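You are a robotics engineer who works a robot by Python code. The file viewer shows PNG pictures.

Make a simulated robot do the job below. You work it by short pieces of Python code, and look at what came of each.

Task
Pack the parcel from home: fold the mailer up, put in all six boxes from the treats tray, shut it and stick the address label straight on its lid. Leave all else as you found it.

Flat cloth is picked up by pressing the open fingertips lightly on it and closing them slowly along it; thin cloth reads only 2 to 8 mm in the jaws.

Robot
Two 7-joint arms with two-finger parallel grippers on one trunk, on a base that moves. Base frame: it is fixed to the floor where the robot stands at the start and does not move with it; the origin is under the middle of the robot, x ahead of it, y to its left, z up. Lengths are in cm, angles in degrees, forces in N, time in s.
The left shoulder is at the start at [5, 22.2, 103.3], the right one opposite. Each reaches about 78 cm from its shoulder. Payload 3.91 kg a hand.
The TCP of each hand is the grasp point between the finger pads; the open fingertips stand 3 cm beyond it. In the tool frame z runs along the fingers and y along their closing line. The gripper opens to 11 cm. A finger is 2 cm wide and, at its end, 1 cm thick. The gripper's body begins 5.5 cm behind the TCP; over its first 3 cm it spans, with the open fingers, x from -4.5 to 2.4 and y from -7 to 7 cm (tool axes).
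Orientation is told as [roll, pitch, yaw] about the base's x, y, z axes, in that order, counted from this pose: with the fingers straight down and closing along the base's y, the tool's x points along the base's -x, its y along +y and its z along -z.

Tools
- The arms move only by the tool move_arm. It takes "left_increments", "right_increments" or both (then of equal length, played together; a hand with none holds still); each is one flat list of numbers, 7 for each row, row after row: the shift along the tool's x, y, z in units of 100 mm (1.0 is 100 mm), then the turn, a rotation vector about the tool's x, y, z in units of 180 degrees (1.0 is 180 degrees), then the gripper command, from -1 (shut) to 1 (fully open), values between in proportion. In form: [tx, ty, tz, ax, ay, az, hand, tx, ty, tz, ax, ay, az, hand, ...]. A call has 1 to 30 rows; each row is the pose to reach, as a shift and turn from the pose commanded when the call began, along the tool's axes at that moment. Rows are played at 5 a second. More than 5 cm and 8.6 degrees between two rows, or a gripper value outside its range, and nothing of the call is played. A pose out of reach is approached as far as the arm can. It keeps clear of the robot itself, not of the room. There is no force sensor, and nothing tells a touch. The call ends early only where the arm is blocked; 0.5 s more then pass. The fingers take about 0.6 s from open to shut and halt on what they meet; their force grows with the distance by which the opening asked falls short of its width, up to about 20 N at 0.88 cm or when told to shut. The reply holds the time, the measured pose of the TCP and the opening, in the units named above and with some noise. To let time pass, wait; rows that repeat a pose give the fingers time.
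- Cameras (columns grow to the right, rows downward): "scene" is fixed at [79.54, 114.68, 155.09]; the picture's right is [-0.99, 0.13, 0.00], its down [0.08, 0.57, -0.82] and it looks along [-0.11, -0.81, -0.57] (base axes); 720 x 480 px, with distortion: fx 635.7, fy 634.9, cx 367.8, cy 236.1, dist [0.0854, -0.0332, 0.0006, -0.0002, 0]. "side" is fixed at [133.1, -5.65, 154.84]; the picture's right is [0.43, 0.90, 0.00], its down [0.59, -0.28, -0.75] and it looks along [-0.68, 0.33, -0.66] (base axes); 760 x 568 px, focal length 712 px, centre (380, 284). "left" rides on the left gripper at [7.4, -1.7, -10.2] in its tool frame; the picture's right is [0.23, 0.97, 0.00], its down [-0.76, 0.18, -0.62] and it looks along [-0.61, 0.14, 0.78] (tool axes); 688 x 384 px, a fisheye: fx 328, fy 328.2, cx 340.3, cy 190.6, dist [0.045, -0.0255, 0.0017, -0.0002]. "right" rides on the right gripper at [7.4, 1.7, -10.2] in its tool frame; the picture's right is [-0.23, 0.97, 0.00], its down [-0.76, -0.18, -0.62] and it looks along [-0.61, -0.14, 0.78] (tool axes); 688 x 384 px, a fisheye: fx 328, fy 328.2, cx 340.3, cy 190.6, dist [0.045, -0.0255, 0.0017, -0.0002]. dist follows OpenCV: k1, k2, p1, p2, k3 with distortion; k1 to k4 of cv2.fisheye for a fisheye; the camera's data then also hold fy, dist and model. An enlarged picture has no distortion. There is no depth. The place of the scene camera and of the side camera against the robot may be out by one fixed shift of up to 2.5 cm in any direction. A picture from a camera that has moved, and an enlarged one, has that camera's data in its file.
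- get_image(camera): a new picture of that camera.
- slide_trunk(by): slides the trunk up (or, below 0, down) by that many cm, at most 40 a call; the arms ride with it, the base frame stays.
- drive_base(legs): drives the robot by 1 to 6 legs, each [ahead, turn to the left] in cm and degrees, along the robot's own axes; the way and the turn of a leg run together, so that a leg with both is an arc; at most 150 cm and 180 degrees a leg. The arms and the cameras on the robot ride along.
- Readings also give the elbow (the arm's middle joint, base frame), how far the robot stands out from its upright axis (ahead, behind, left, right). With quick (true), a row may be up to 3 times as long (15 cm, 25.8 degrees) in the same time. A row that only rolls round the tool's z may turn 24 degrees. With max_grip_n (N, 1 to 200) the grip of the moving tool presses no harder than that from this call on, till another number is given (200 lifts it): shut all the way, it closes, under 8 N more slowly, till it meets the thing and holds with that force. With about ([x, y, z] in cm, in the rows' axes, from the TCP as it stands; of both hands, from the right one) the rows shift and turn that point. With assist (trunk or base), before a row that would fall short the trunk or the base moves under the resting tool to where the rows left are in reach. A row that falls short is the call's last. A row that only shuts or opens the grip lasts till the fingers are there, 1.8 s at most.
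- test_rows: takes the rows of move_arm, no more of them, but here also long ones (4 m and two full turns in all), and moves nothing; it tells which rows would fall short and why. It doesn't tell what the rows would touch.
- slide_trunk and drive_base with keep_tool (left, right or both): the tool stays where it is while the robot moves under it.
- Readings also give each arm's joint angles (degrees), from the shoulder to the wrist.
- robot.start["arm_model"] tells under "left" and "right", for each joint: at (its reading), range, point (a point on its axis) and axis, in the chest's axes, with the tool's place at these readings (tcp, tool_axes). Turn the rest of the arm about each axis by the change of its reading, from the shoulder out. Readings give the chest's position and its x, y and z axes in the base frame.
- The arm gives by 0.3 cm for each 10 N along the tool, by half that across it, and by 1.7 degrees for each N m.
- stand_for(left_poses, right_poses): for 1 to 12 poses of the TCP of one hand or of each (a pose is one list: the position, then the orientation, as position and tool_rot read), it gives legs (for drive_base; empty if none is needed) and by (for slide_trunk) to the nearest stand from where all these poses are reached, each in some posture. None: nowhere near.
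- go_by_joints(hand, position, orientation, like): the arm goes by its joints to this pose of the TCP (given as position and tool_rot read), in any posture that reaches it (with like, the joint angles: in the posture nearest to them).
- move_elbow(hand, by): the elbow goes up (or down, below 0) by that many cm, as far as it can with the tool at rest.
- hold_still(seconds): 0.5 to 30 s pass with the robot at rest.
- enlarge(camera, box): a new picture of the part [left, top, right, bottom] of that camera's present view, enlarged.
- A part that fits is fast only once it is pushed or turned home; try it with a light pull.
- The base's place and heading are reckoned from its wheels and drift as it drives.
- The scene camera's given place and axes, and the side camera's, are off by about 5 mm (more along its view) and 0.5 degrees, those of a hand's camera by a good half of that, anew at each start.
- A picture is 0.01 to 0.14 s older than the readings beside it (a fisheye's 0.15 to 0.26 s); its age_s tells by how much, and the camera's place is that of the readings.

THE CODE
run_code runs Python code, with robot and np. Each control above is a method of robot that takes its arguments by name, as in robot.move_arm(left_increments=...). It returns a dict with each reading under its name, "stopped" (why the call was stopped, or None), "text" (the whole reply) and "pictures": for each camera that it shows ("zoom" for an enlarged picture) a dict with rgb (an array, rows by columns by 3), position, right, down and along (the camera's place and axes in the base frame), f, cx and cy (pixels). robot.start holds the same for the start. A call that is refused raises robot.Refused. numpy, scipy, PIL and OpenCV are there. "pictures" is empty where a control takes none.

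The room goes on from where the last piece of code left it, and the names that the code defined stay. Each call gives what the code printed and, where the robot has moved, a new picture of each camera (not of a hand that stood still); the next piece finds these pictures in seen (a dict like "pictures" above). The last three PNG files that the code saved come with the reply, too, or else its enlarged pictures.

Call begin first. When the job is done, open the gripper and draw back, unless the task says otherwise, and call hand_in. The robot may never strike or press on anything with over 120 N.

Request:
begin()

```text
The code runs in /workdir/runs/start0.
clock: 0.0
left_position: [32.45, 24.11, 105.17]
left_tool_rot: [0.1, 0.0, 0.0]
left_opening: 11.02
left_joint angles: [-13.6, 131.3, 41.0, 115.9, -44.9, 89.5, -134.1]
left_elbow: [11.44, 43.76, 122.97]
right_position: [33.89, -3.91, 114.94]
right_tool_rot: [0.1, -0.1, -0.1]
right_opening: 11.02
right_joint angles: [125.7, 16.9, -74.7, 84.9, -54.7, 115.2, -99.0]
right_elbow: [28.4, -29.02, 120.66]
trunk travel left (down, up): [-27.5, 20.7]
robot x, y, heading: [0.04, -0.07, -0.1]
stands out: [38.4, 29.3, 51.1, 35.6]
chest position: [0.05, 0.03, 103.3]
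chest axes: [[1.0, 0.0, 0.0], [0.0, 1.0, 0.0], [0.0, 0.0, 1.0]]
at 0 s; pictures: scene, right, left, side
```

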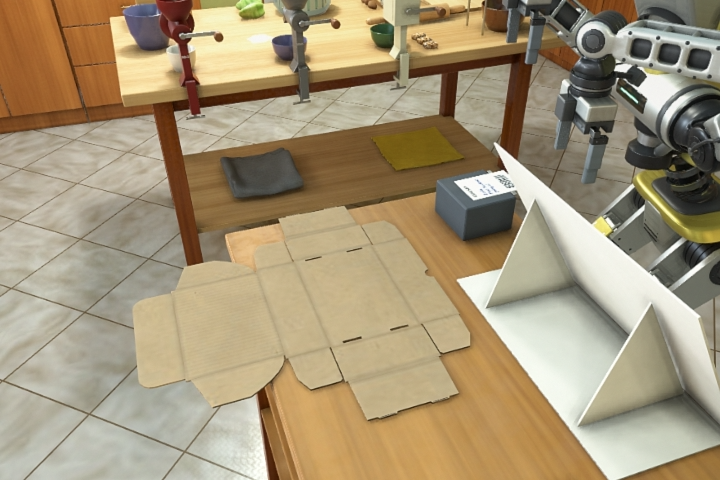

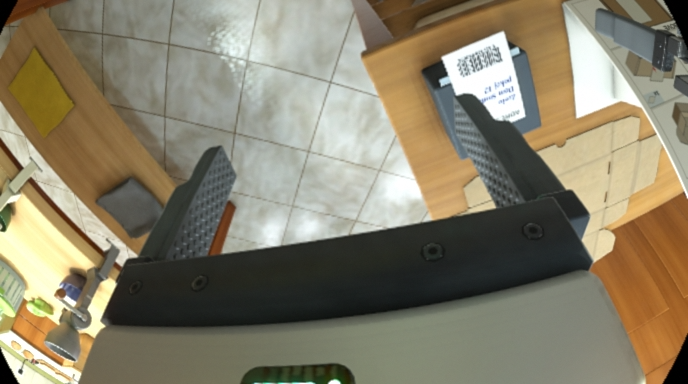

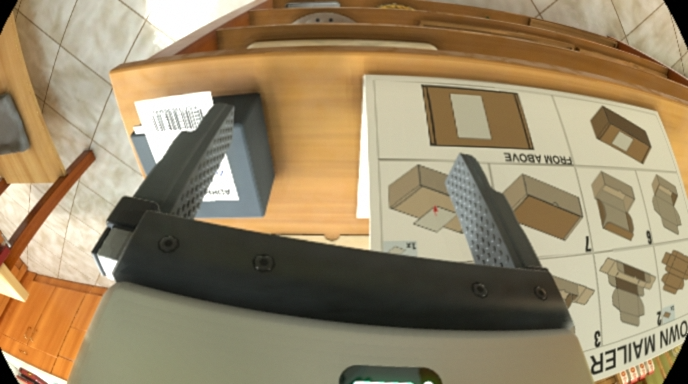

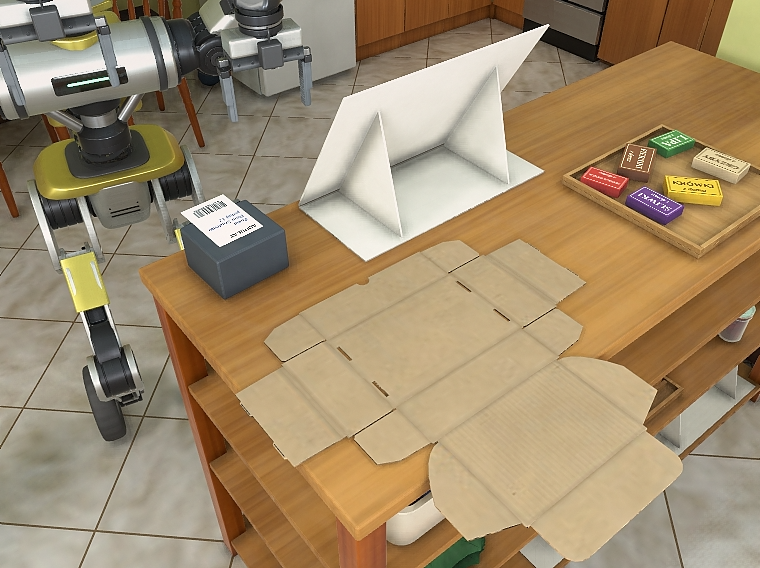

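```python
import json
print(robot.start.keys())
print(robot.start['text'])
print(json.dumps(robot.start['arm_model'], default=str))
for k,v in robot.start['pictures'].items():
    print(k, {a:b for a,b in v.items() if a!='rgb'})
r=robot.enlarge(camera='left', box=[344,60,688,384])
r=robot.enlarge(camera='side', box=[220,220,700,568])
r=robot.enlarge(camera='scene', box=[120,180,490,440])
```

```text
dict_keys(['stopped', 'text', 'clock', 'left_position', 'left_tool_rot', 'left_opening', 'left_joint angles', 'left_elbow', 'right_position', 'right_tool_rot', 'right_opening', 'right_joint angles', 'right_elbow', 'trunk travel left (down, up)', 'robot x, y, heading', 'stands out', 'chest position', 'chest axes', 'pictures', 'arm_model'])
clock: 0.0
left_position: [32.45, 24.11, 105.17]
left_tool_rot: [0.1, 0.0, 0.0]
left_opening: 11.02
left_joint angles: [-13.6, 131.3, 41.0, 115.9, -44.9, 89.5, -134.1]
left_elbow: [11.44, 43.76, 122.97]
right_position: [33.89, -3.91, 114.94]
right_tool_rot: [0.1, -0.1, -0.1]
right_opening: 11.02
right_joint angles: [125.7, 16.9, -74.7, 84.9, -54.7, 115.2, -99.0]
right_elbow: [28.4, -29.02, 120.66]
trunk travel left (down, up): [-27.5, 20.7]
robot x, y, heading: [0.04, -0.07, -0.1]
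stands out: [38.4, 29.3, 51.1, 35.6]
chest position: [0.05, 0.03, 103.3]
chest axes: [[1.0, 0.0, 0.0], [0.0, 1.0, 0.0], [0.0, 0.0, 1.0]]
{"left": {"at": [-13.65, 131.29, 40.99, 115.89, -44.92, 89.46, -134.15], "range": [[-66.0, 170.0], [-23.0, 147.0], [-147.0, 147.0], [2.0, 144.0], [-164.0, 164.0], [-115.0, 115.0], [-172.0, 172.0]], "point": [[5.0, 15.78, 0.0], [5.0, 22.22, 0.0], [6.39, 28.93, 5.72], [11.33, 43.72, 19.68], [18.77, 38.08, 21.01], [32.42, 24.03, 20.83], [32.42, 24.03, 15.33]], "axis": [[0.0, -1.0, 0.0], [0.9718, 0.0, -0.236], [-0.1557, -0.7514, -0.6412], [0.5036, 0.4981, -0.7059], [-0.6965, 0.7175, 0.0094], [0.7175, 0.6965, 0.0002], [-0.0001, -0.0001, 1.0]], "slides": [false, false, false, false, false, false, false], "tcp": [32.42, 24.03, 1.83], "tool_axes": [[-1.0, -0.0001, -0.0001], [-0.0001, 1.0, 0.0001], [0.0001, 0.0001, -1.0]]}, "right": {"at": [125.67, 16.86, -74.66, 84.89, -54.73, 115.16, -98.97], "range": [[-66.0, 170.0], [-23.0, 147.0], [-147.0, 147.0], [2.0, 144.0], [-164.0, 164.0], [-115.0, 115.0], [-172.0, 172.0]], "point": [[5.0, -15.78, 0.0], [5.0, -22.22, 0.0], [11.94, -24.81, 4.98], [28.28, -29.01, 17.36], [31.13, -21.52, 22.34], [33.91, -4.02, 30.68], [33.91, -4.02, 25.18]], "axis": [[0.0, -1.0, 0.0], [0.5831, 0.0, -0.8124], [0.7774, -0.2901, 0.558], [-0.6247, -0.2532, 0.7387], [0.1419, 0.8934, 0.4262], [-0.9876, 0.1568, 0.0002], [0.0, 0.0012, -1.0]], "slides": [false, false, false, false, false, false, false], "tcp": [33.91, -4.0, 11.68], "tool_axes": [[-1.0, 0.0009, 0.0], [0.0009, 1.0, 0.0012], [0.0, 0.0012, -1.0]]}}
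scene {'position': array([ 79.54, 114.68, 155.09]), 'right': array([-0.9911,  0.1331,  0.    ]), 'down': array([ 0.0759,  0.5651, -0.8216]), 'along': array([-0.1093, -0.8142, -0.5701]), 'f': 635.7, 'cx': 367.8, 'cy': 236.1, 'fy': 634.9, 'dist': array([ 0.0854, -0.0332,  0.0006, -0.0002,  0.    ]), 'model': 'radial', 'age_s': 0.108}
right {'position': array([ 26.42,  -2.35, 125.4 ]), 'right': array([2.280e-01, 9.736e-01, 7.000e-04]), 'down': array([ 0.7606, -0.1785,  0.6242]), 'along': array([ 0.6078, -0.1418, -0.7813]), 'f': 328.0, 'cx': 340.3, 'cy': 190.6, 'fy': 328.2, 'dist': array([ 0.045 , -0.0255,  0.0017, -0.0002]), 'model': 'fisheye', 'age_s': 0.2}
left {'position': array([ 25.  ,  22.38, 115.29]), 'right': array([-0.2283,  0.9736,  0.    ]), 'down': array([0.761 , 0.1785, 0.6237]), 'along': array([ 0.6073,  0.1424, -0.7816]), 'f': 328.0, 'cx': 340.3, 'cy': 190.6, 'fy': 328.2, 'dist': array([ 0.045 , -0.0255,  0.0017, -0.0002]), 'model': 'fisheye', 'age_s': 0.169}
side {'position': array([133.1 ,  -5.65, 154.84]), 'right': array([0.4317, 0.902 , 0.    ]), 'down': array([ 0.5934, -0.2839, -0.7532]), 'along': array([-0.6794,  0.3251, -0.6578]), 'f': 711.8, 'cx': 380.0, 'cy': 284.0, 'age_s': 0.08}
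at 0 s; pictures: 002_zoom.png, 003_zoom.png, 004_zoom.png
```

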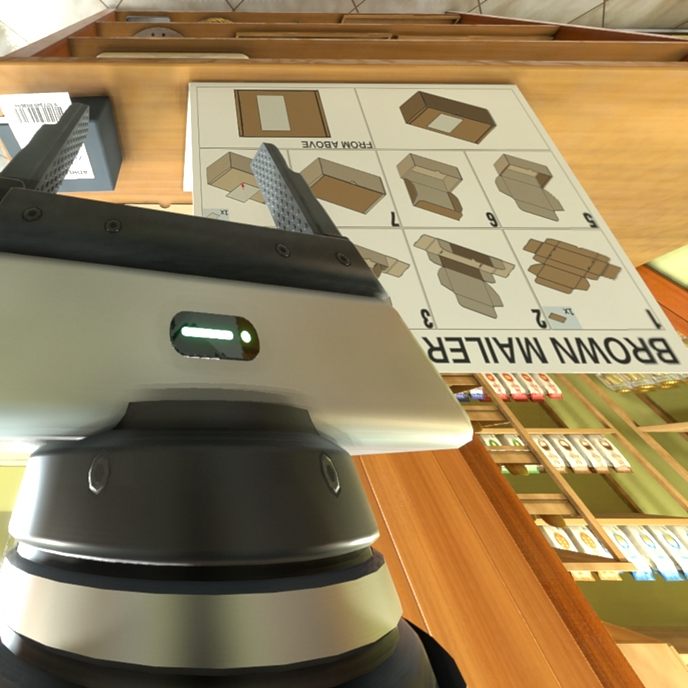

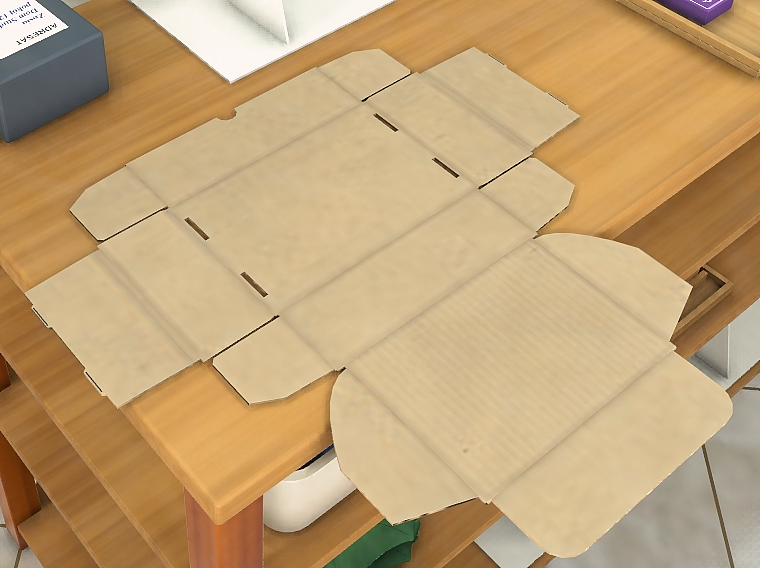

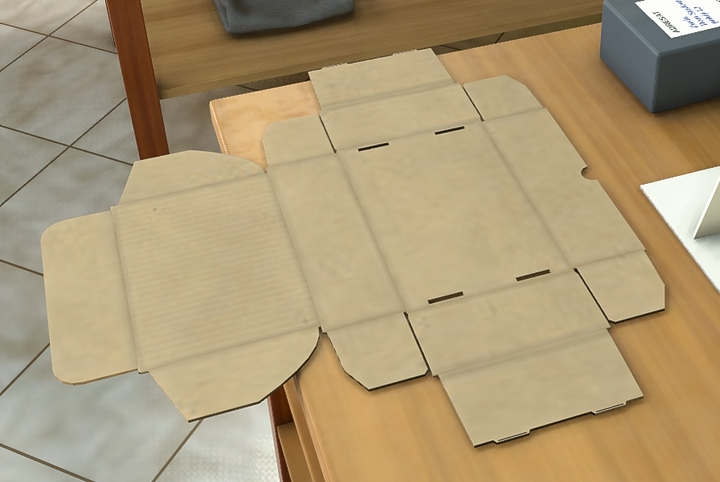

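```python
import numpy as np, cv2
from scipy.spatial.transform import Rotation as Rot, Slerp
from PIL import Image
np.set_printoptions(precision=2, suppress=True, linewidth=160)
R0=np.diag([-1.,1,-1])
def rpy2R(rpy): return Rot.from_euler('xyz',rpy,degrees=True).as_matrix()@R0
def R2rpy(R): return Rot.from_matrix(R@R0.T).as_euler('xyz',degrees=True)
def Kof(c): return np.array([[c['f'],0,c['cx']],[0,c.get('fy',c['f']),c['cy']],[0,0,1.]])
def camR(c): return np.array([c['right'],c['down'],c['along']],float)
def ray(c,uv):
    uv=np.array(uv,float).reshape(-1,1,2)
    K=Kof(c); m=c.get('model')
    if m=='fisheye': n=cv2.fisheye.undistortPoints(uv,K,np.array(c['dist'],float).reshape(4,1)).reshape(-1,2)
    elif m=='radial': n=cv2.undistortPoints(uv,K,np.array(c['dist'],float)).reshape(-1,2)
    else: n=(uv.reshape(-1,2)-K[:2,2])/np.array([K[0,0],K[1,1]])
    d=np.c_[n,np.ones(len(n))]@camR(c)
    d/=np.linalg.norm(d,axis=1)[:,None]
    return d[0] if len(d)==1 else d
def proj(c,P):
    P=np.array(P,float).reshape(-1,3)
    q=(P-np.array(c['position']))@camR(c).T
    K=Kof(c); m=c.get('model')
    if m=='fisheye':
        r=np.hypot(q[:,0],q[:,1]); th=np.arctan2(r,q[:,2]); k=c['dist']
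        td=th*(1+k[0]*th**2+k[1]*th**4+k[2]*th**6+k[3]*th**8)
        n=q[:,:2]/np.maximum(r,1e-9)[:,None]*td[:,None]
    else:
        n=q[:,:2]/q[:,2:]
        if m=='radial':
            k1,k2,p1,p2,k3=c['dist']; r2=(n**2).sum(1); x,y=n.T
            f=1+k1*r2+k2*r2**2+k3*r2**3
            n=np.c_[x*f+2*p1*x*y+p2*(r2+2*x*x), y*f+p1*(r2+2*y*y)+2*p2*x*y]
    uv=n*np.array([K[0,0],K[1,1]])+K[:2,2]
    return uv[0] if len(uv)==1 else uv
def onz(c,uv,z):
    d=ray(c,uv).reshape(-1,3); p=np.array(c['position'])
    P=p+d*((z-p[2])/d[:,2])[:,None]
    return P[0] if len(P)==1 else P
def tri(*obs):
    A=np.zeros((3,3)); b=np.zeros(3); L=[]
    for c,uv in obs:
        d=ray(c,uv); p=np.array(c['position']); M=np.eye(3)-np.outer(d,d); A+=M; b+=M@p; L.append((M,p))
    X=np.linalg.solve(A,b)
    return X, max(np.linalg.norm(M@(X-p)) for M,p in L)
S0=robot.start['pictures']
zs=robot.enlarge(camera='side', box=[220,220,700,568])['pictures']['zoom']
zc=robot.enlarge(camera='scene', box=[120,180,490,440])['pictures']['zoom']
pairs={'notch':((227,119),(592,172)),
'slotR_near':((196,228),(450,130)),'slotR_far':((254,284),(373,147)),
'slotL_near':((386,122),(533,275)),'slotL_far':((446,168),(445,297)),
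'Lflap_near':((474,46),(643,397)),'Lflap_far':((580,117),(475,446)),
'Rflap_near':((26,292),(431,48)),'Rflap_far':((118,408),(309,71)),
'lidwingR':((393,524),(136,162)),'lidwingL':((692,288),(189,421)),
'dot':((466,451),(155,210))}
for k,(a,b) in pairs.items(): print(k,*tri((zs,a),(zc,b)))
```

```text
notch [57.18 27.1  83.84] 1.1652599039789844
slotR_near [69.79 18.54 84.19] 0.8897477986391661
slotR_far [77.69 20.3  84.2 ] 0.862298187082792
slotL_near [65.05 40.44 84.14] 0.7509727015932779
slotL_far [72.91 42.07 84.14] 0.7577603441760635
Lflap_near [58.83 54.8  84.05] 0.5765901972694861
Lflap_far [72.41 57.67 83.95] 0.6869679079732881
Rflap_near [70.22  3.17 84.27] 1.0574644904597912
Rflap_far [83.89  5.98 84.28] 1.1044206838418267
lidwingR [100.87  19.52  84.25] 0.9058120794989853
lidwingL [93.63 52.38 83.98] 0.701597298778196
dot [98.35 27.14 84.24] 0.836779670233227
at 0 s; pictures: 005_zoom.png, 006_zoom.png
```

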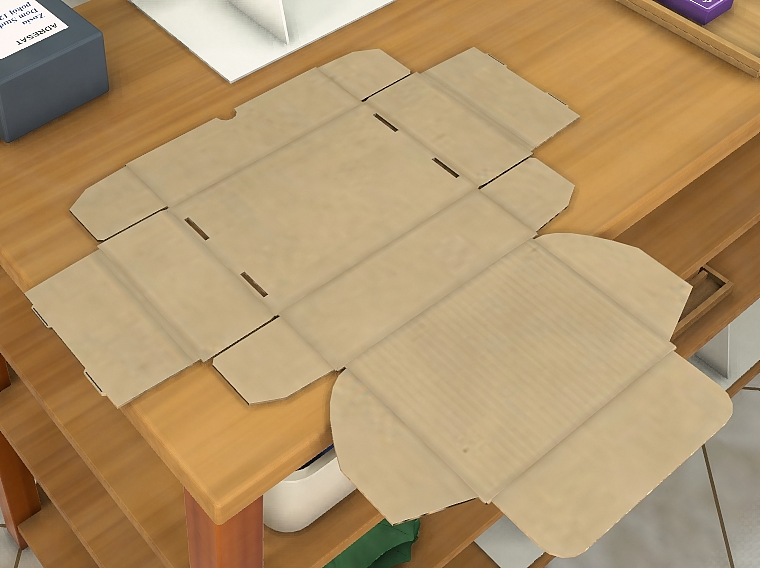

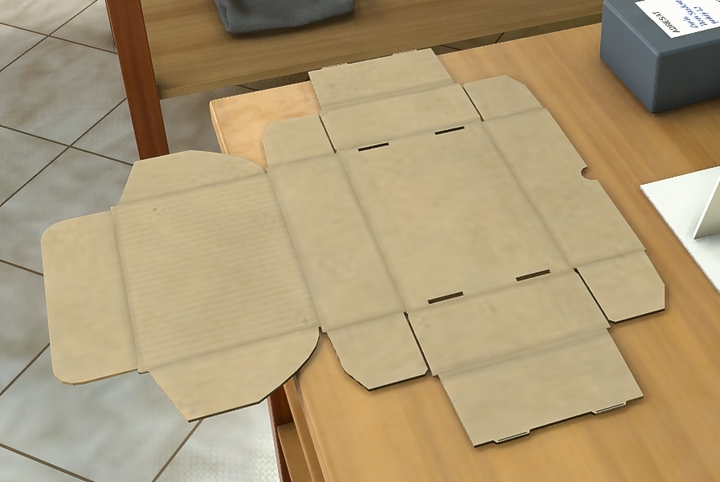

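```python
def ortho(c,z,xr,yr,s=8,grid=10,fn=None,T=None):
    # picture up = +x, left = +y
    xs=np.arange(xr[1],xr[0],-1/s); ys=np.arange(yr[1],yr[0],-1/s)
    Y,X=np.meshgrid(ys,xs)
    P=np.stack([X,Y,np.full_like(X,z)],-1).reshape(-1,3)
    if T is not None: P=P@T[:3,:3].T+T[:3,3]
    uv=proj(c,P).reshape(X.shape+(2,)).astype(np.float32)
    im=cv2.remap(np.ascontiguousarray(c['rgb']),uv[...,0],uv[...,1],cv2.INTER_CUBIC)
    if grid:
        ov=im.copy()
        for x in np.arange(np.ceil(xr[0]/grid)*grid,xr[1],grid):
            r=int(round((xr[1]-x)*s)); cv2.line(ov,(0,r),(im.shape[1],r),(0,0,255),1); cv2.putText(im,'%g'%x,(2,r-2),0,0.4,(255,0,0),1);cv2.putText(ov,'%g'%x,(2,r-2),0,0.4,(255,0,0),1)
        for y in np.arange(np.ceil(yr[0]/grid)*grid,yr[1],grid):
            r=int(round((yr[1]-y)*s)); cv2.line(ov,(r,0),(r,im.shape[0]),(0,0,255),1); cv2.putText(im,'%g'%y,(r+2,12),0,0.4,(255,0,0),1);cv2.putText(ov,'%g'%y,(r+2,12),0,0.4,(255,0,0),1)
        im=cv2.addWeighted(im,0.7,ov,0.3,0)
    if fn: Image.fromarray(im).save(fn)
    return im
ortho(S0['side'],84,(20,120),(-10,140),7,fn='o1.png')
ortho(S0['scene'],84,(20,120),(-10,90),8,fn='o2.png')
sc,sd=S0['scene'],S0['side']
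for k,(a,b) in {'boardtopR':((343,97),(495,142)),'boardtopL':((549,24),(700,316)),'baseFarR':((365,261),(458,280)),'baseFarL':((543,171),(611,480)),'blocktop far R':((221,258),(437,182)),'blocktop far L':((285,231),(467,206)),'tablecorner':((358,524),(226,235))}.items(): print(k,*tri((sd,a),(sc,b)))
r=robot.enlarge(camera='side', box=[550,110,760,267])
```

```text
boardtopR [ 48.52  28.84 110.23] 0.6723806847362792
boardtopL [ 39.48  69.87 110.17] 0.4489789568878382
baseFarR [52.6  29.68 83.88] 0.8647499533994233
baseFarL [43.54 70.4  84.01] 0.5224512018850365
blocktop far R [51.74  7.76 91.39] 0.6945343547753665
blocktop far L [48.79 18.16 91.44] 1.2676745311012687
tablecorner [93.99  9.79 83.99] 0.7836579228628451
at 0 s; pictures: o1.png, o2.png
```

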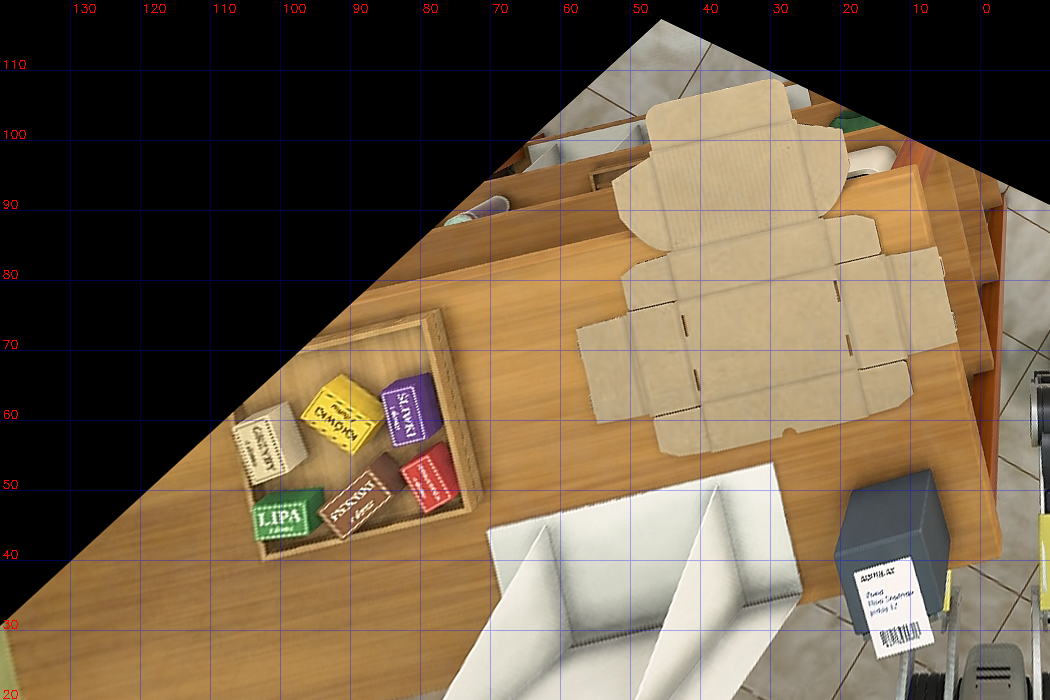

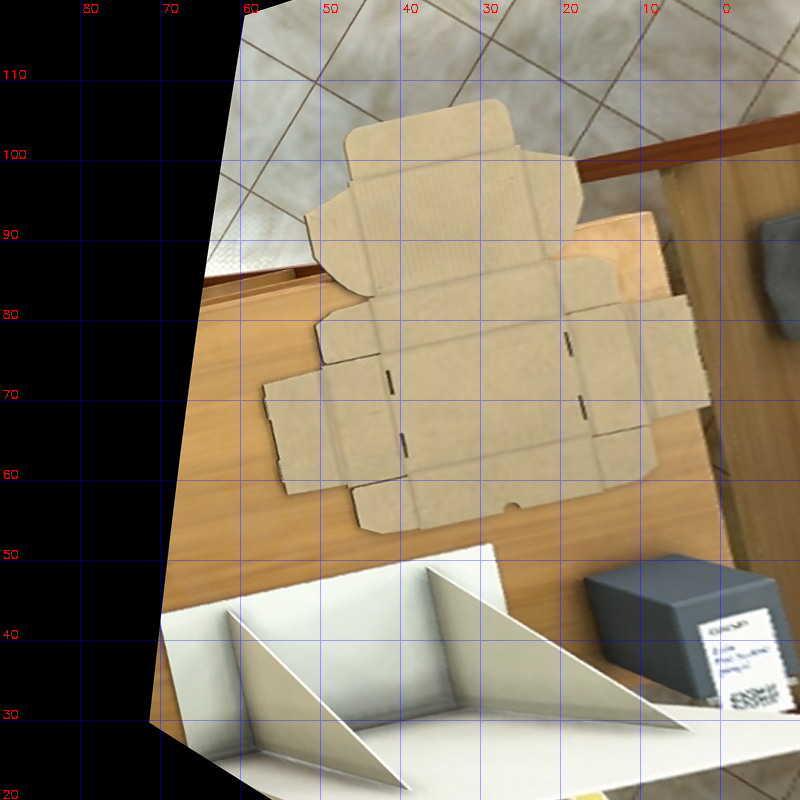

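```python
ST={}   # last readings
CMD={}  # commanded pose per hand: [p,R,grip]
def upd(r):
    for k,v in r.items():
        if k not in('pictures','text','arm_model'): ST[k]=v
    return r
def meas(h): return np.array(ST[h+'_position'],float), rpy2R(ST[h+'_tool_rot'])
def sync(h=None):
    for hh in ([h] if h else ['left','right']):
        p,R=meas(hh); g=CMD[hh][2] if hh in CMD else 11.0
        CMD[hh]=[p,R,g]
upd(robot.start); sync()
def g2v(g): return float(np.clip(g/11*2-1,-1,1))
def interp(start,wps,step=3.0,astep=6.0):
    # wps: list of (p,R,g[,n]) ; None keeps the previous
    out=[]; p0,R0_,g0=start
    for w in wps:
        p=p0 if w[0] is None else np.array(w[0],float); R=R0_ if w[1] is None else w[1]; g=g0 if len(w)<3 or w[2] is None else w[2]
        rv=Rot.from_matrix(R0_.T@R).as_rotvec()
        n=max(1,int(np.ceil(np.linalg.norm(p-p0)/step-1e-6)),int(np.ceil(np.degrees(np.linalg.norm(rv))/astep-1e-6)))
        if len(w)>3: n=max(n,w[3])
        for i in range(1,n+1):
            t=i/n; out.append((p0+(p-p0)*t,R0_@Rot.from_rotvec(rv*t).as_matrix(),g0+(g-g0)*t))
        p0,R0_,g0=p,R,g
    return out
def torows(start,poses):
    p0,Rs,_=start; rows=[]
    for p,R,g in poses:
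        rows+=list(Rs.T@(p-p0)/10)+list(Rot.from_matrix(Rs.T@R).as_rotvec()/np.pi)+[g2v(g)]
    return [float(x) for x in rows]
def status():
    for h in('left','right'):
        p,R=meas(h)
        print(h,'p',p,'rpy',np.array(ST[h+'_tool_rot']),'open',ST[h+'_opening'],'err',p-CMD[h][0],'J',ST[h+'_joint angles'],'elb',ST[h+'_elbow'])
    print('base',ST['robot x, y, heading'],'chest',ST['chest position'],'t',ST['clock'])
def play(L=None,Rr=None,verbose=True,**kw):
    n=max(len(L or []),len(Rr or []))
    if L: L=L+[L[-1]]*(n-len(L))
    if Rr: Rr=Rr+[Rr[-1]]*(n-len(Rr))
    r=None
    for i in range(0,n,30):
        a={}
        if L: a['left_increments']=torows(CMD['left'],L[i:i+30])
        if Rr: a['right_increments']=torows(CMD['right'],Rr[i:i+30])
        r=upd(robot.move_arm(**a,**kw))
        bad=r['stopped'] is not None
        for h,Q in(('left',L),('right',Rr)):
            if Q:
                CMD[h]=list(Q[i:i+30][-1])
                if np.linalg.norm(meas(h)[0]-CMD[h][0])>1.5: bad=True
        if bad:
            print('STOP',r['stopped'],'|',r['text'][:600]); 
            for h,Q in(('left',L),('right',Rr)):
                if Q: print(h,'wanted',CMD[h][0],'got',meas(h)[0]); sync(h)
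            raise RuntimeError('move stopped')
    return r
def mv(left=None,right=None,step=3.0,astep=6.0,**kw):
    L=interp(CMD['left'],left,step,astep) if left else None
    Rr=interp(CMD['right'],right,step,astep) if right else None
    return play(L,Rr,**kw)
def test(h,wps,start=None):
    poses=interp(CMD[h],wps,step=15,astep=20)
    r=robot.test_rows(**{h+'_increments':torows(CMD[h],poses[:30])})
    print(r['text']); return r
r=test('left',[((22,40,114),rpy2R([0,-35,12]))])
print(r.keys())
```

```text
every row is in reach
dict_keys(['stopped', 'text', 'every row is in reach', 'pictures'])
at 0 s; pictures: scene, side
```

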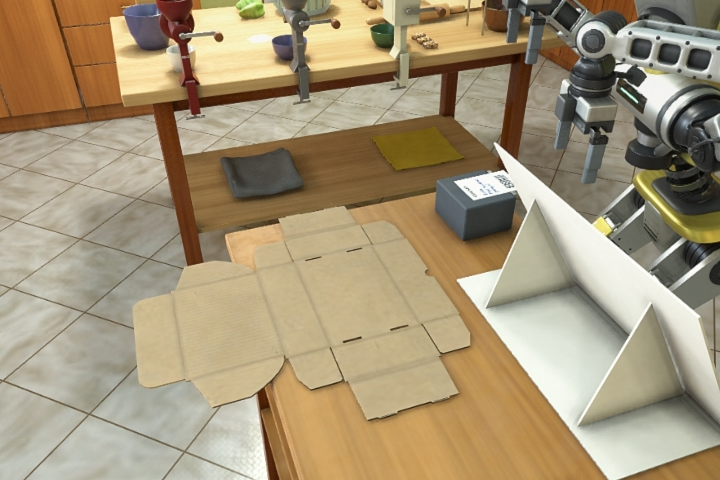

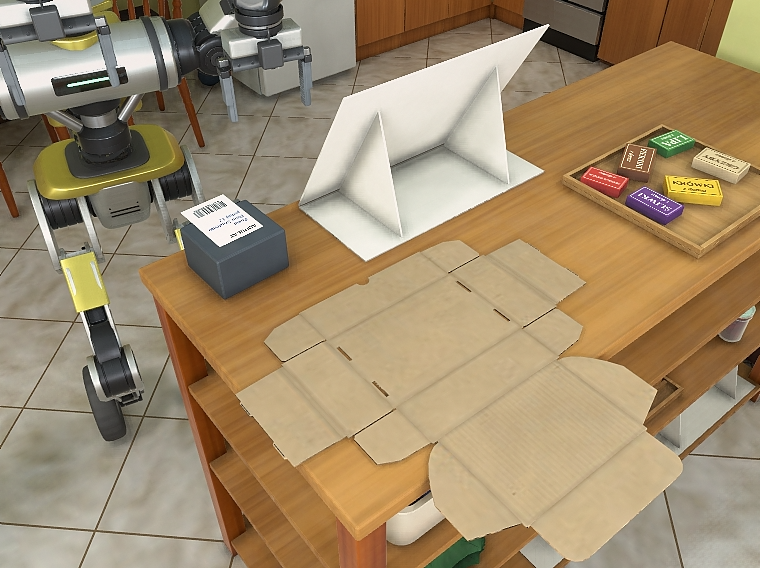

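```python
r=mv(left=[((26,28,114),rpy2R([0,-15,5])),((22,42,114),rpy2R([0,-35,12]))])
status()
```

```text
left p [ 22.    41.9  114.06] rpy [ -0.1 -34.8  11.8] open 11.02 err [ 0.   -0.1   0.06] J [76.3, 107.0, -10.5, 120.7, -67.3, 113.1, -144.5] elb [-2.51, 50.92, 107.01]
right p [ 33.92  -3.92 114.93] rpy [ 0.1 -0.1 -0.1] open 11.02 err [ 0.03 -0.01 -0.01] J [125.9, 16.7, -74.6, 84.5, -54.6, 115.4, -99.1] elb [28.12, -28.66, 120.71]
base [0.04, -0.07, -0.1] chest [0.01, 0.15, 103.19] t 2.5
at 3 s; pictures: scene, left, side
```

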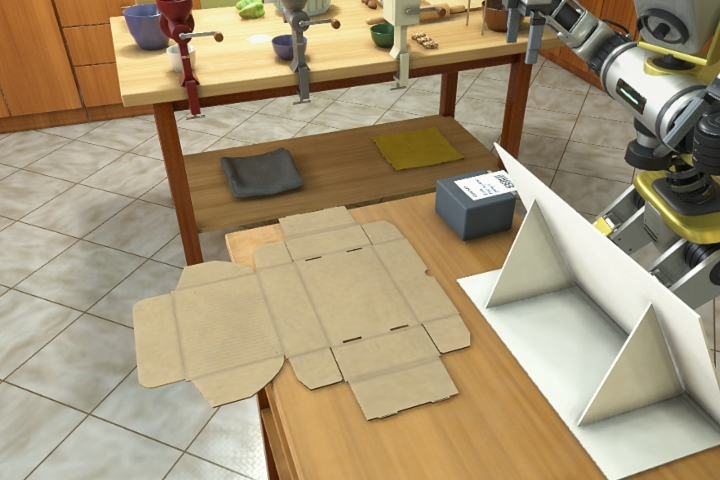

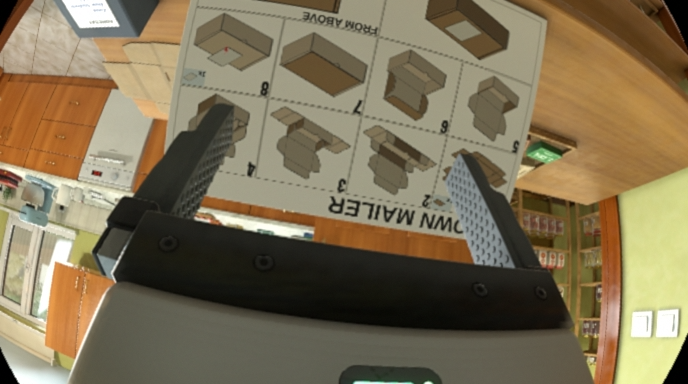

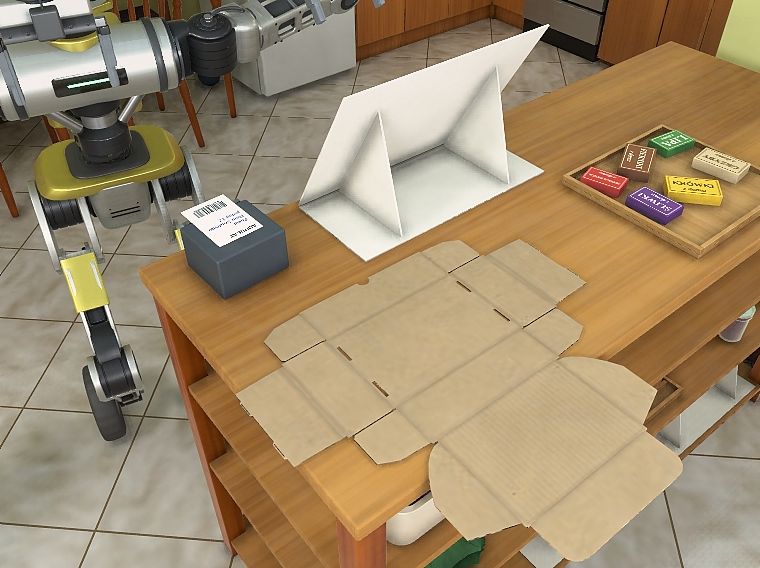

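```python
def zoom(cam,box,fn=None,rot=0):
    z=robot.enlarge(camera=cam,box=[int(b) for b in box])['pictures']['zoom']
    if fn:
        im=Image.fromarray(z['rgb'])
        if rot: im=im.rotate(rot,expand=True)
        im.save(fn)
    return z
z=zoom('left',[170,0,380,130],'a.png',180)
z=zoom('left',[350,0,560,160],'b.png',180)
mv(left=[((23,43,114),rpy2R([0,-52,12]))])
z=zoom('left',[160,0,540,160],'c.png',180)
```

```text
at 4 s; pictures: scene, left, side, a.png, b.png, c.png
```

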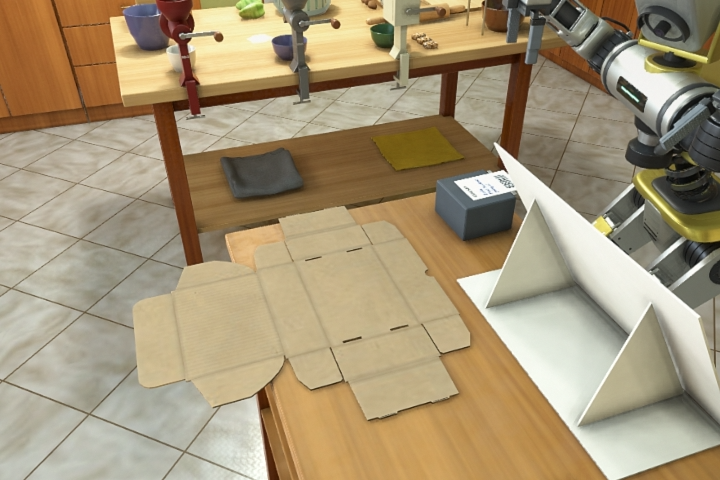

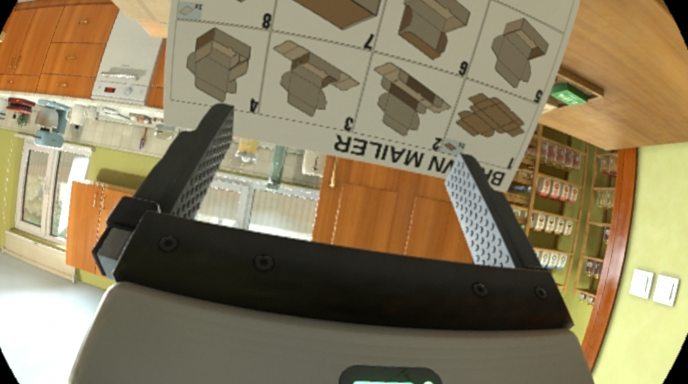

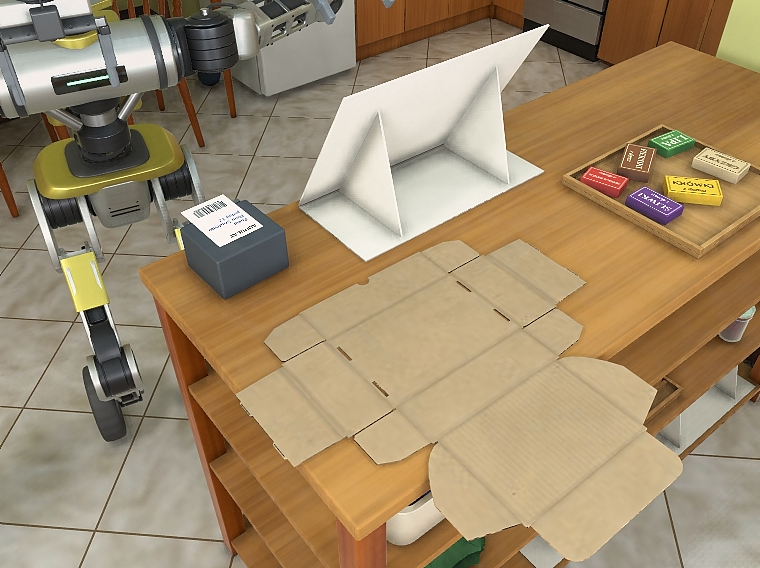

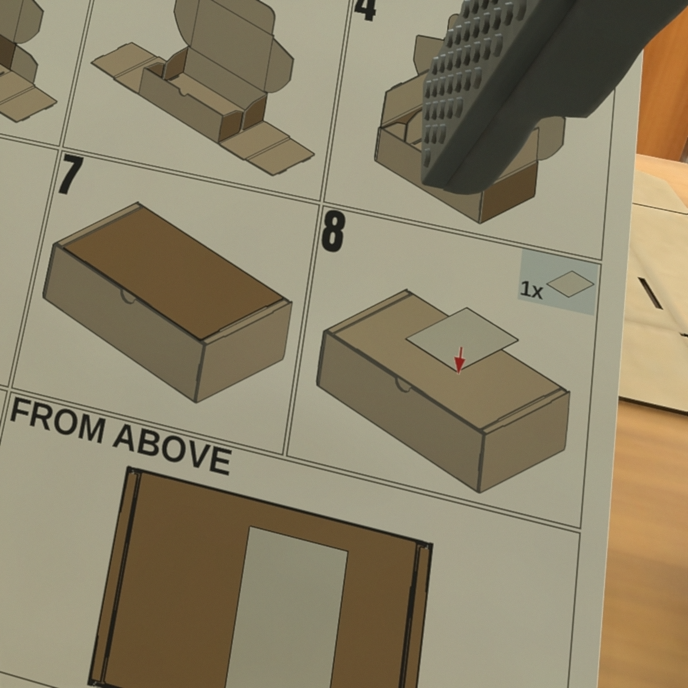

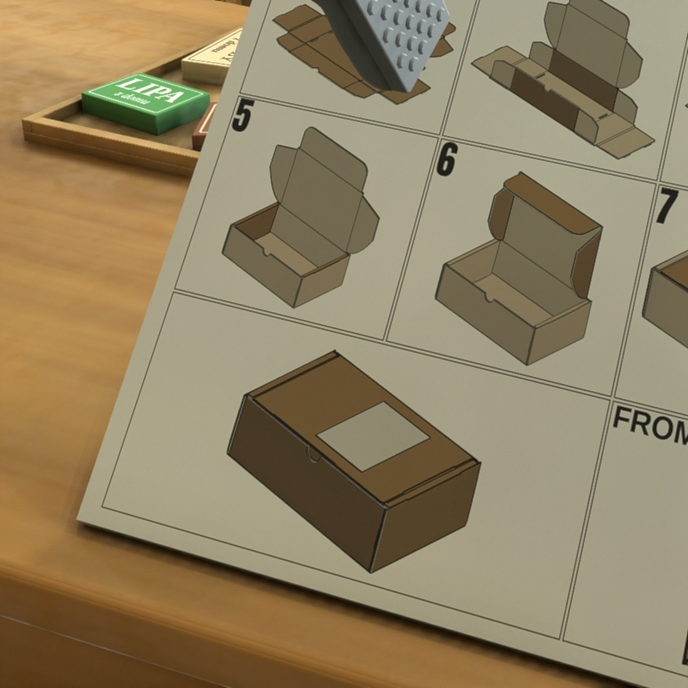

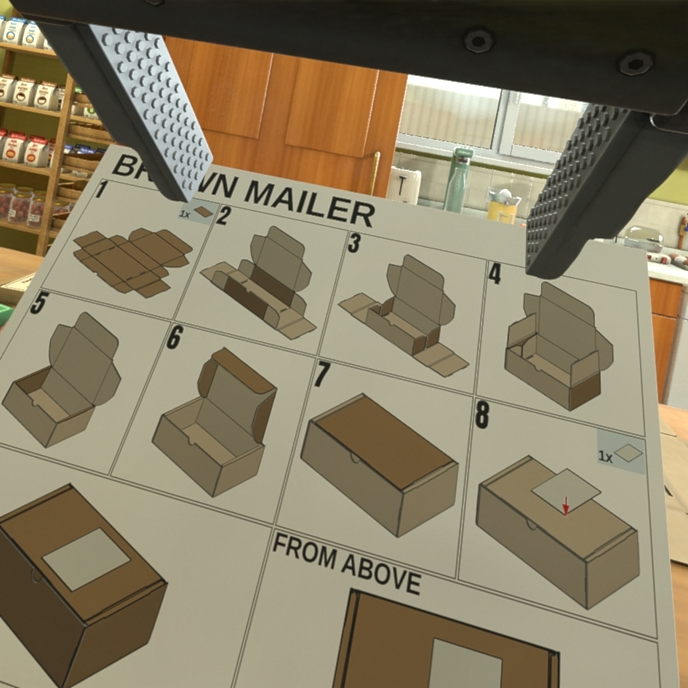

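```python
z=zoom('left',[270,35,460,145],'a.png',180)
z=zoom('left',[175,15,275,115],'b.png',180)
im=S0['left']
# rectify from-above panel from start picture
c=S0['left']
cor=np.array([[421,85],[519,94],[533,147],[433,146]],float)
d=ray(c,cor); n=d@camR(c).T; n=n[:,:2]/n[:,2:]
W,H=600,400
dst=np.array([[100+W,100+H],[100,100+H],[100,100],[100+W,100]],np.float32)
Hm=cv2.getPerspectiveTransform(dst,n.astype(np.float32))
U,V=np.meshgrid(np.arange(800),np.arange(600))
q=np.stack([U,V,np.ones_like(U)],-1).reshape(-1,3)@Hm.T; q/=q[:,2:]
uv=proj(c,np.array(c['position'])+q@camR(c)).reshape(600,800,2).astype(np.float32)
Image.fromarray(cv2.remap(c['rgb'],uv[...,0],uv[...,1],cv2.INTER_CUBIC)).save('c.png')
```

```text
at 4 s; pictures: a.png, b.png, c.png
```

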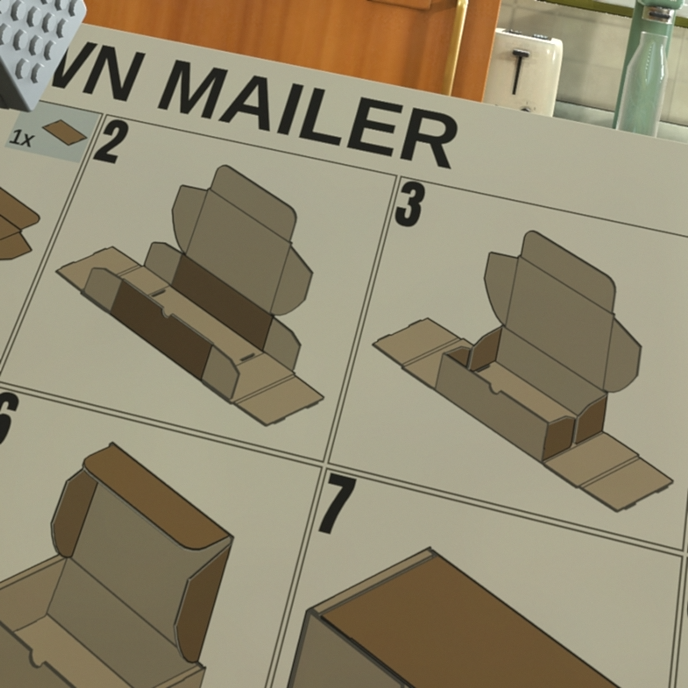

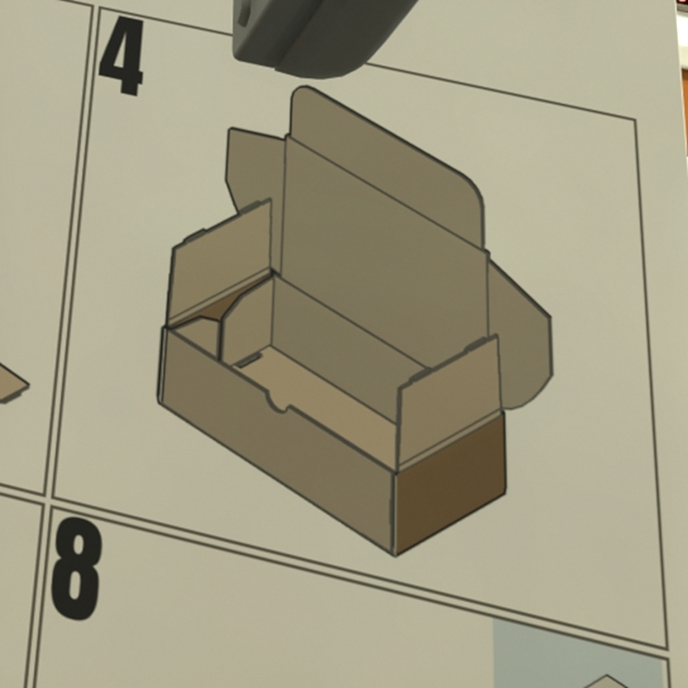

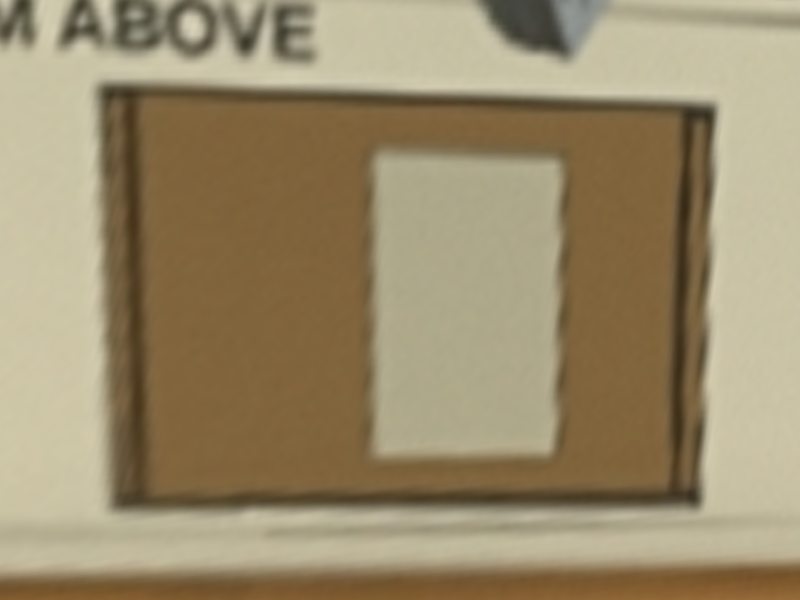

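```python
print(ST['stands out'])
z=zoom('side',[0,80,330,460],'a.png')
z=zoom('side',[160,180,310,305],'b.png')
z=zoom('side',[550,110,760,267],'c.png')
```

```text
[38.4, 29.3, 56.0, 35.7]
at 4 s; pictures: a.png, b.png, c.png
```

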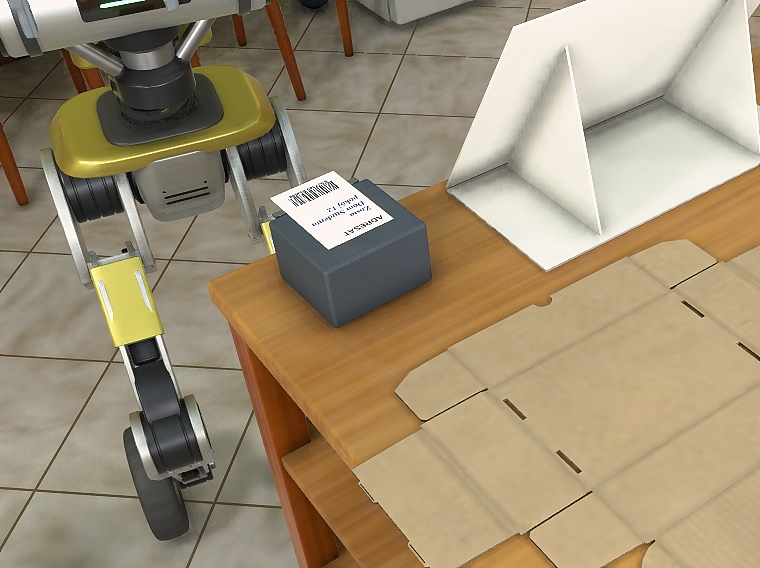

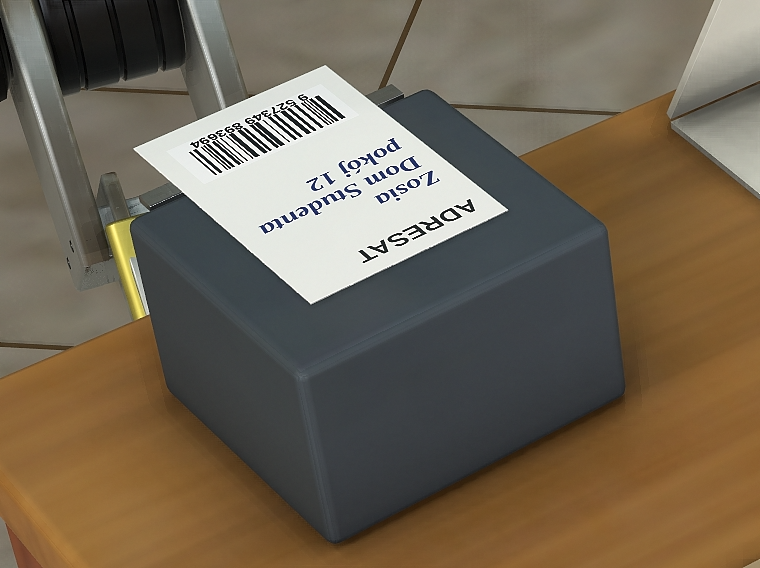

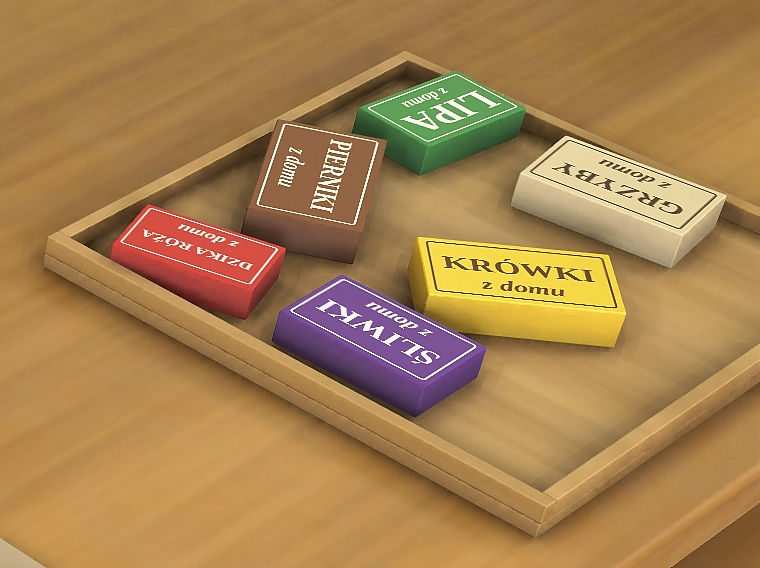

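```python
print('wheel bottom',onz(sd,(113,438),0))
for z in (55,60,65,70): print(z,'pelvis front',onz(sd,(125,225),z),'knee',onz(sd,(85,255),z-15))
AM=robot.start['arm_model']
def fk(h,q,full=False):
    m=AM[h]; T=np.eye(4); pts=[]; axs=[]
    for i in range(7):
        a=np.array(m['axis'][i]); a=a/np.linalg.norm(a); p=np.array(m['point'][i])
        pts.append(T[:3,:3]@p+T[:3,3]); axs.append(T[:3,:3]@a)
        Rj=Rot.from_rotvec(a*np.radians(q[i]-m['at'][i])).as_matrix()
        J=np.eye(4); J[:3,:3]=Rj; J[:3,3]=p-Rj@p
        T=T@J
    p=T[:3,:3]@np.array(m['tcp'])+T[:3,3]; R=T[:3,:3]@np.array(m['tool_axes']).T
    return (p,R,np.array(pts),np.array(axs)) if full else (p,R)
p,R,pts,axs=fk('left',ST['left_joint angles'],True)
print(p+ST['chest position'],R2rpy(R),pts)
for h in ('left','right'):
    P=np.array(AM[h]['point']); print(np.linalg.norm(P[3]-P[1]),np.linalg.norm(P[5]-P[3]),np.linalg.norm(np.array(AM[h]['tcp'])-P[5]))
    print(fk(h,[0,0,0,2,0,0,0],True))
for nm,uv in {'nearR':(139,270),'farR':(358,524),'nearL':(670,42),'far':(760,248),'endL':(760,74)}.items():
    P=onz(sd,uv,84); a=np.radians(12.3); print(nm,P, P[0]*np.cos(a)+P[1]*np.sin(a), -P[0]*np.sin(a)+P[1]*np.cos(a))
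```

```text
wheel bottom [ -1.4  -19.74   0.  ]
55 pelvis front [-15.01  -1.37  55.  ] knee [-28.51 -12.45  40.  ]
60 pelvis front [-7.6  -1.59 60.  ] knee [-21.47 -12.16  45.  ]
65 pelvis front [-0.18 -1.8  65.  ] knee [-14.43 -11.86  50.  ]
70 pelvis front [ 7.24 -2.02 70.  ] knee [ -7.4  -11.57  55.  ]
[ 22.92  43.07 114.  ] [ -0.3  -51.9   12.04] [[ 5.   15.78  0.  ]
 [ 5.   22.22  0.  ]
 [ 0.85 30.11 -0.46]
 [-8.1  49.01  0.26]
 [-3.01 47.26  8.  ]
 [ 8.35 39.97 22.2 ]
 [12.59 40.84 18.81]]
29.826520078614603 28.875711246651573 19.0
(array([  6.67,  22.21, -77.61]), array([[-1.  , -0.  ,  0.03],
       [-0.  ,  1.  ,  0.  ],
       [-0.03,  0.  , -1.  ]]), array([[  5.  ,  15.78,   0.  ],
       [  5.  ,  22.22,   0.  ],
       [  5.  ,  22.22,  -8.93],
       [  7.  ,  22.22, -29.76],
       [  5.32,  22.22, -39.04],
       [  6.  ,  22.21, -58.62],
       [  6.2 ,  22.21, -64.11]]), array([[ 0.  , -1.  ,  0.  ],
       [ 1.  ,  0.  ,  0.  ],
       [ 0.  ,  0.  ,  1.  ],
       [ 0.  , -1.  , -0.  ],
       [-0.03, -0.  ,  1.  ],
       [ 0.  , -1.  , -0.  ],
       [-0.03, -0.  ,  1.  ]]))
29.82334823590403 28.872467854341792 19.000010526312874
(array([  6.68, -22.22, -77.6 ]), array([[-1.  ,  0.  ,  0.03],
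       [ 0.  ,  1.  , -0.  ],
       [-0.03, -0.  , -1.  ]]), array([[  5.  , -15.78,   0.  ],
       [  5.  , -22.22,   0.  ],
       [  5.  , -22.22,  -8.93],
       [  7.  , -22.22, -29.76],
       [  5.31, -22.23, -39.04],
       [  6.  , -22.23, -58.61],
       [  6.2 , -22.23, -64.11]]), array([[ 0.  , -1.  ,  0.  ],
       [-1.  ,  0.  ,  0.  ],
       [-0.  , -0.  , -1.  ],
       [-0.  , -1.  ,  0.  ],
       [ 0.04, -0.  , -1.  ],
       [-0.  , -1.  ,  0.  ],
       [ 0.03, -0.  , -1.  ]]))
nearR [40.86 -2.86 84.  ] 39.310784812455516 -11.502546667399765
farR [94.82 10.01 84.  ] 94.77688920397037 -10.42406325001297
nearL [  8.73 133.5   84.  ] 36.97347600367468 128.57669308624256
far [78.35 88.2  84.  ] 95.34149813364348 69.48449555472718
endL [ 31.62 139.16  84.  ] 60.53638937954723 129.22700255551547
at 4 s; pictures: none, as the robot has not moved
```

```python
A0=np.radians(12.3)
Rt=Rot.from_euler('z',A0).as_matrix()
def b2t(P): return np.array(P,float)@Rt
def t2b(P): return np.array(P,float)@Rt.T
for nm,uv,z in [('leg bottom L',(197,265),0),('top corner L',(123,97),85),('top corner L',(123,97),75),('top corner R',(565,37),85),('top corner R',(565,37),75),('clamp1',(197,118),70),('clamp3',(402,88),70),('shelf L',(198,228),20),('shelf R',(503,160),20)]:
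    P=onz(sc,uv,z); print(nm,P,b2t(P))
# triangulate table 2 with right camera
cr=S0['right']
print(tri((sc,(415,147)),(cr,(42,92))))
print(tri((sc,(262,172)),(cr,(132,205))))
mv(left=[((25,26,118),rpy2R([0,-20,0]))])
z=zoom('scene',[100,0,600,280],'a.png')
print(ST['stands out'])
```

```text
leg bottom L [120.09 -95.82   0.  ] [  96.92 -119.21    0.  ]
top corner L [124.22 -61.46  85.  ] [108.28 -86.51  85.  ]
top corner L [130.59 -86.58  75.  ] [ 109.15 -112.42   75.  ]
top corner R [-17.13 -95.62  85.  ] [-37.1  -89.78  85.  ]
top corner R [ -30.92 -125.62   75.  ] [ -56.97 -116.15   75.  ]
clamp1 [108.15 -79.27  70.  ] [  88.78 -100.49   70.  ]
clamp3 [ 39.15 -95.84  70.  ] [  17.84 -101.98   70.  ]
shelf L [116.44 -92.12  20.  ] [  94.15 -114.81   20.  ]
shelf R [ -14.37 -129.56   20.  ] [ -41.64 -123.52   20.  ]
(array([  26.37, -122.46,   31.77]), np.float64(1.5539823305878147))
(array([  90.99, -116.43,   27.27]), np.float64(1.7317610593340866))
[38.4, 29.3, 49.9, 35.6]
at 5 s; pictures: scene, left, side, a.png
```

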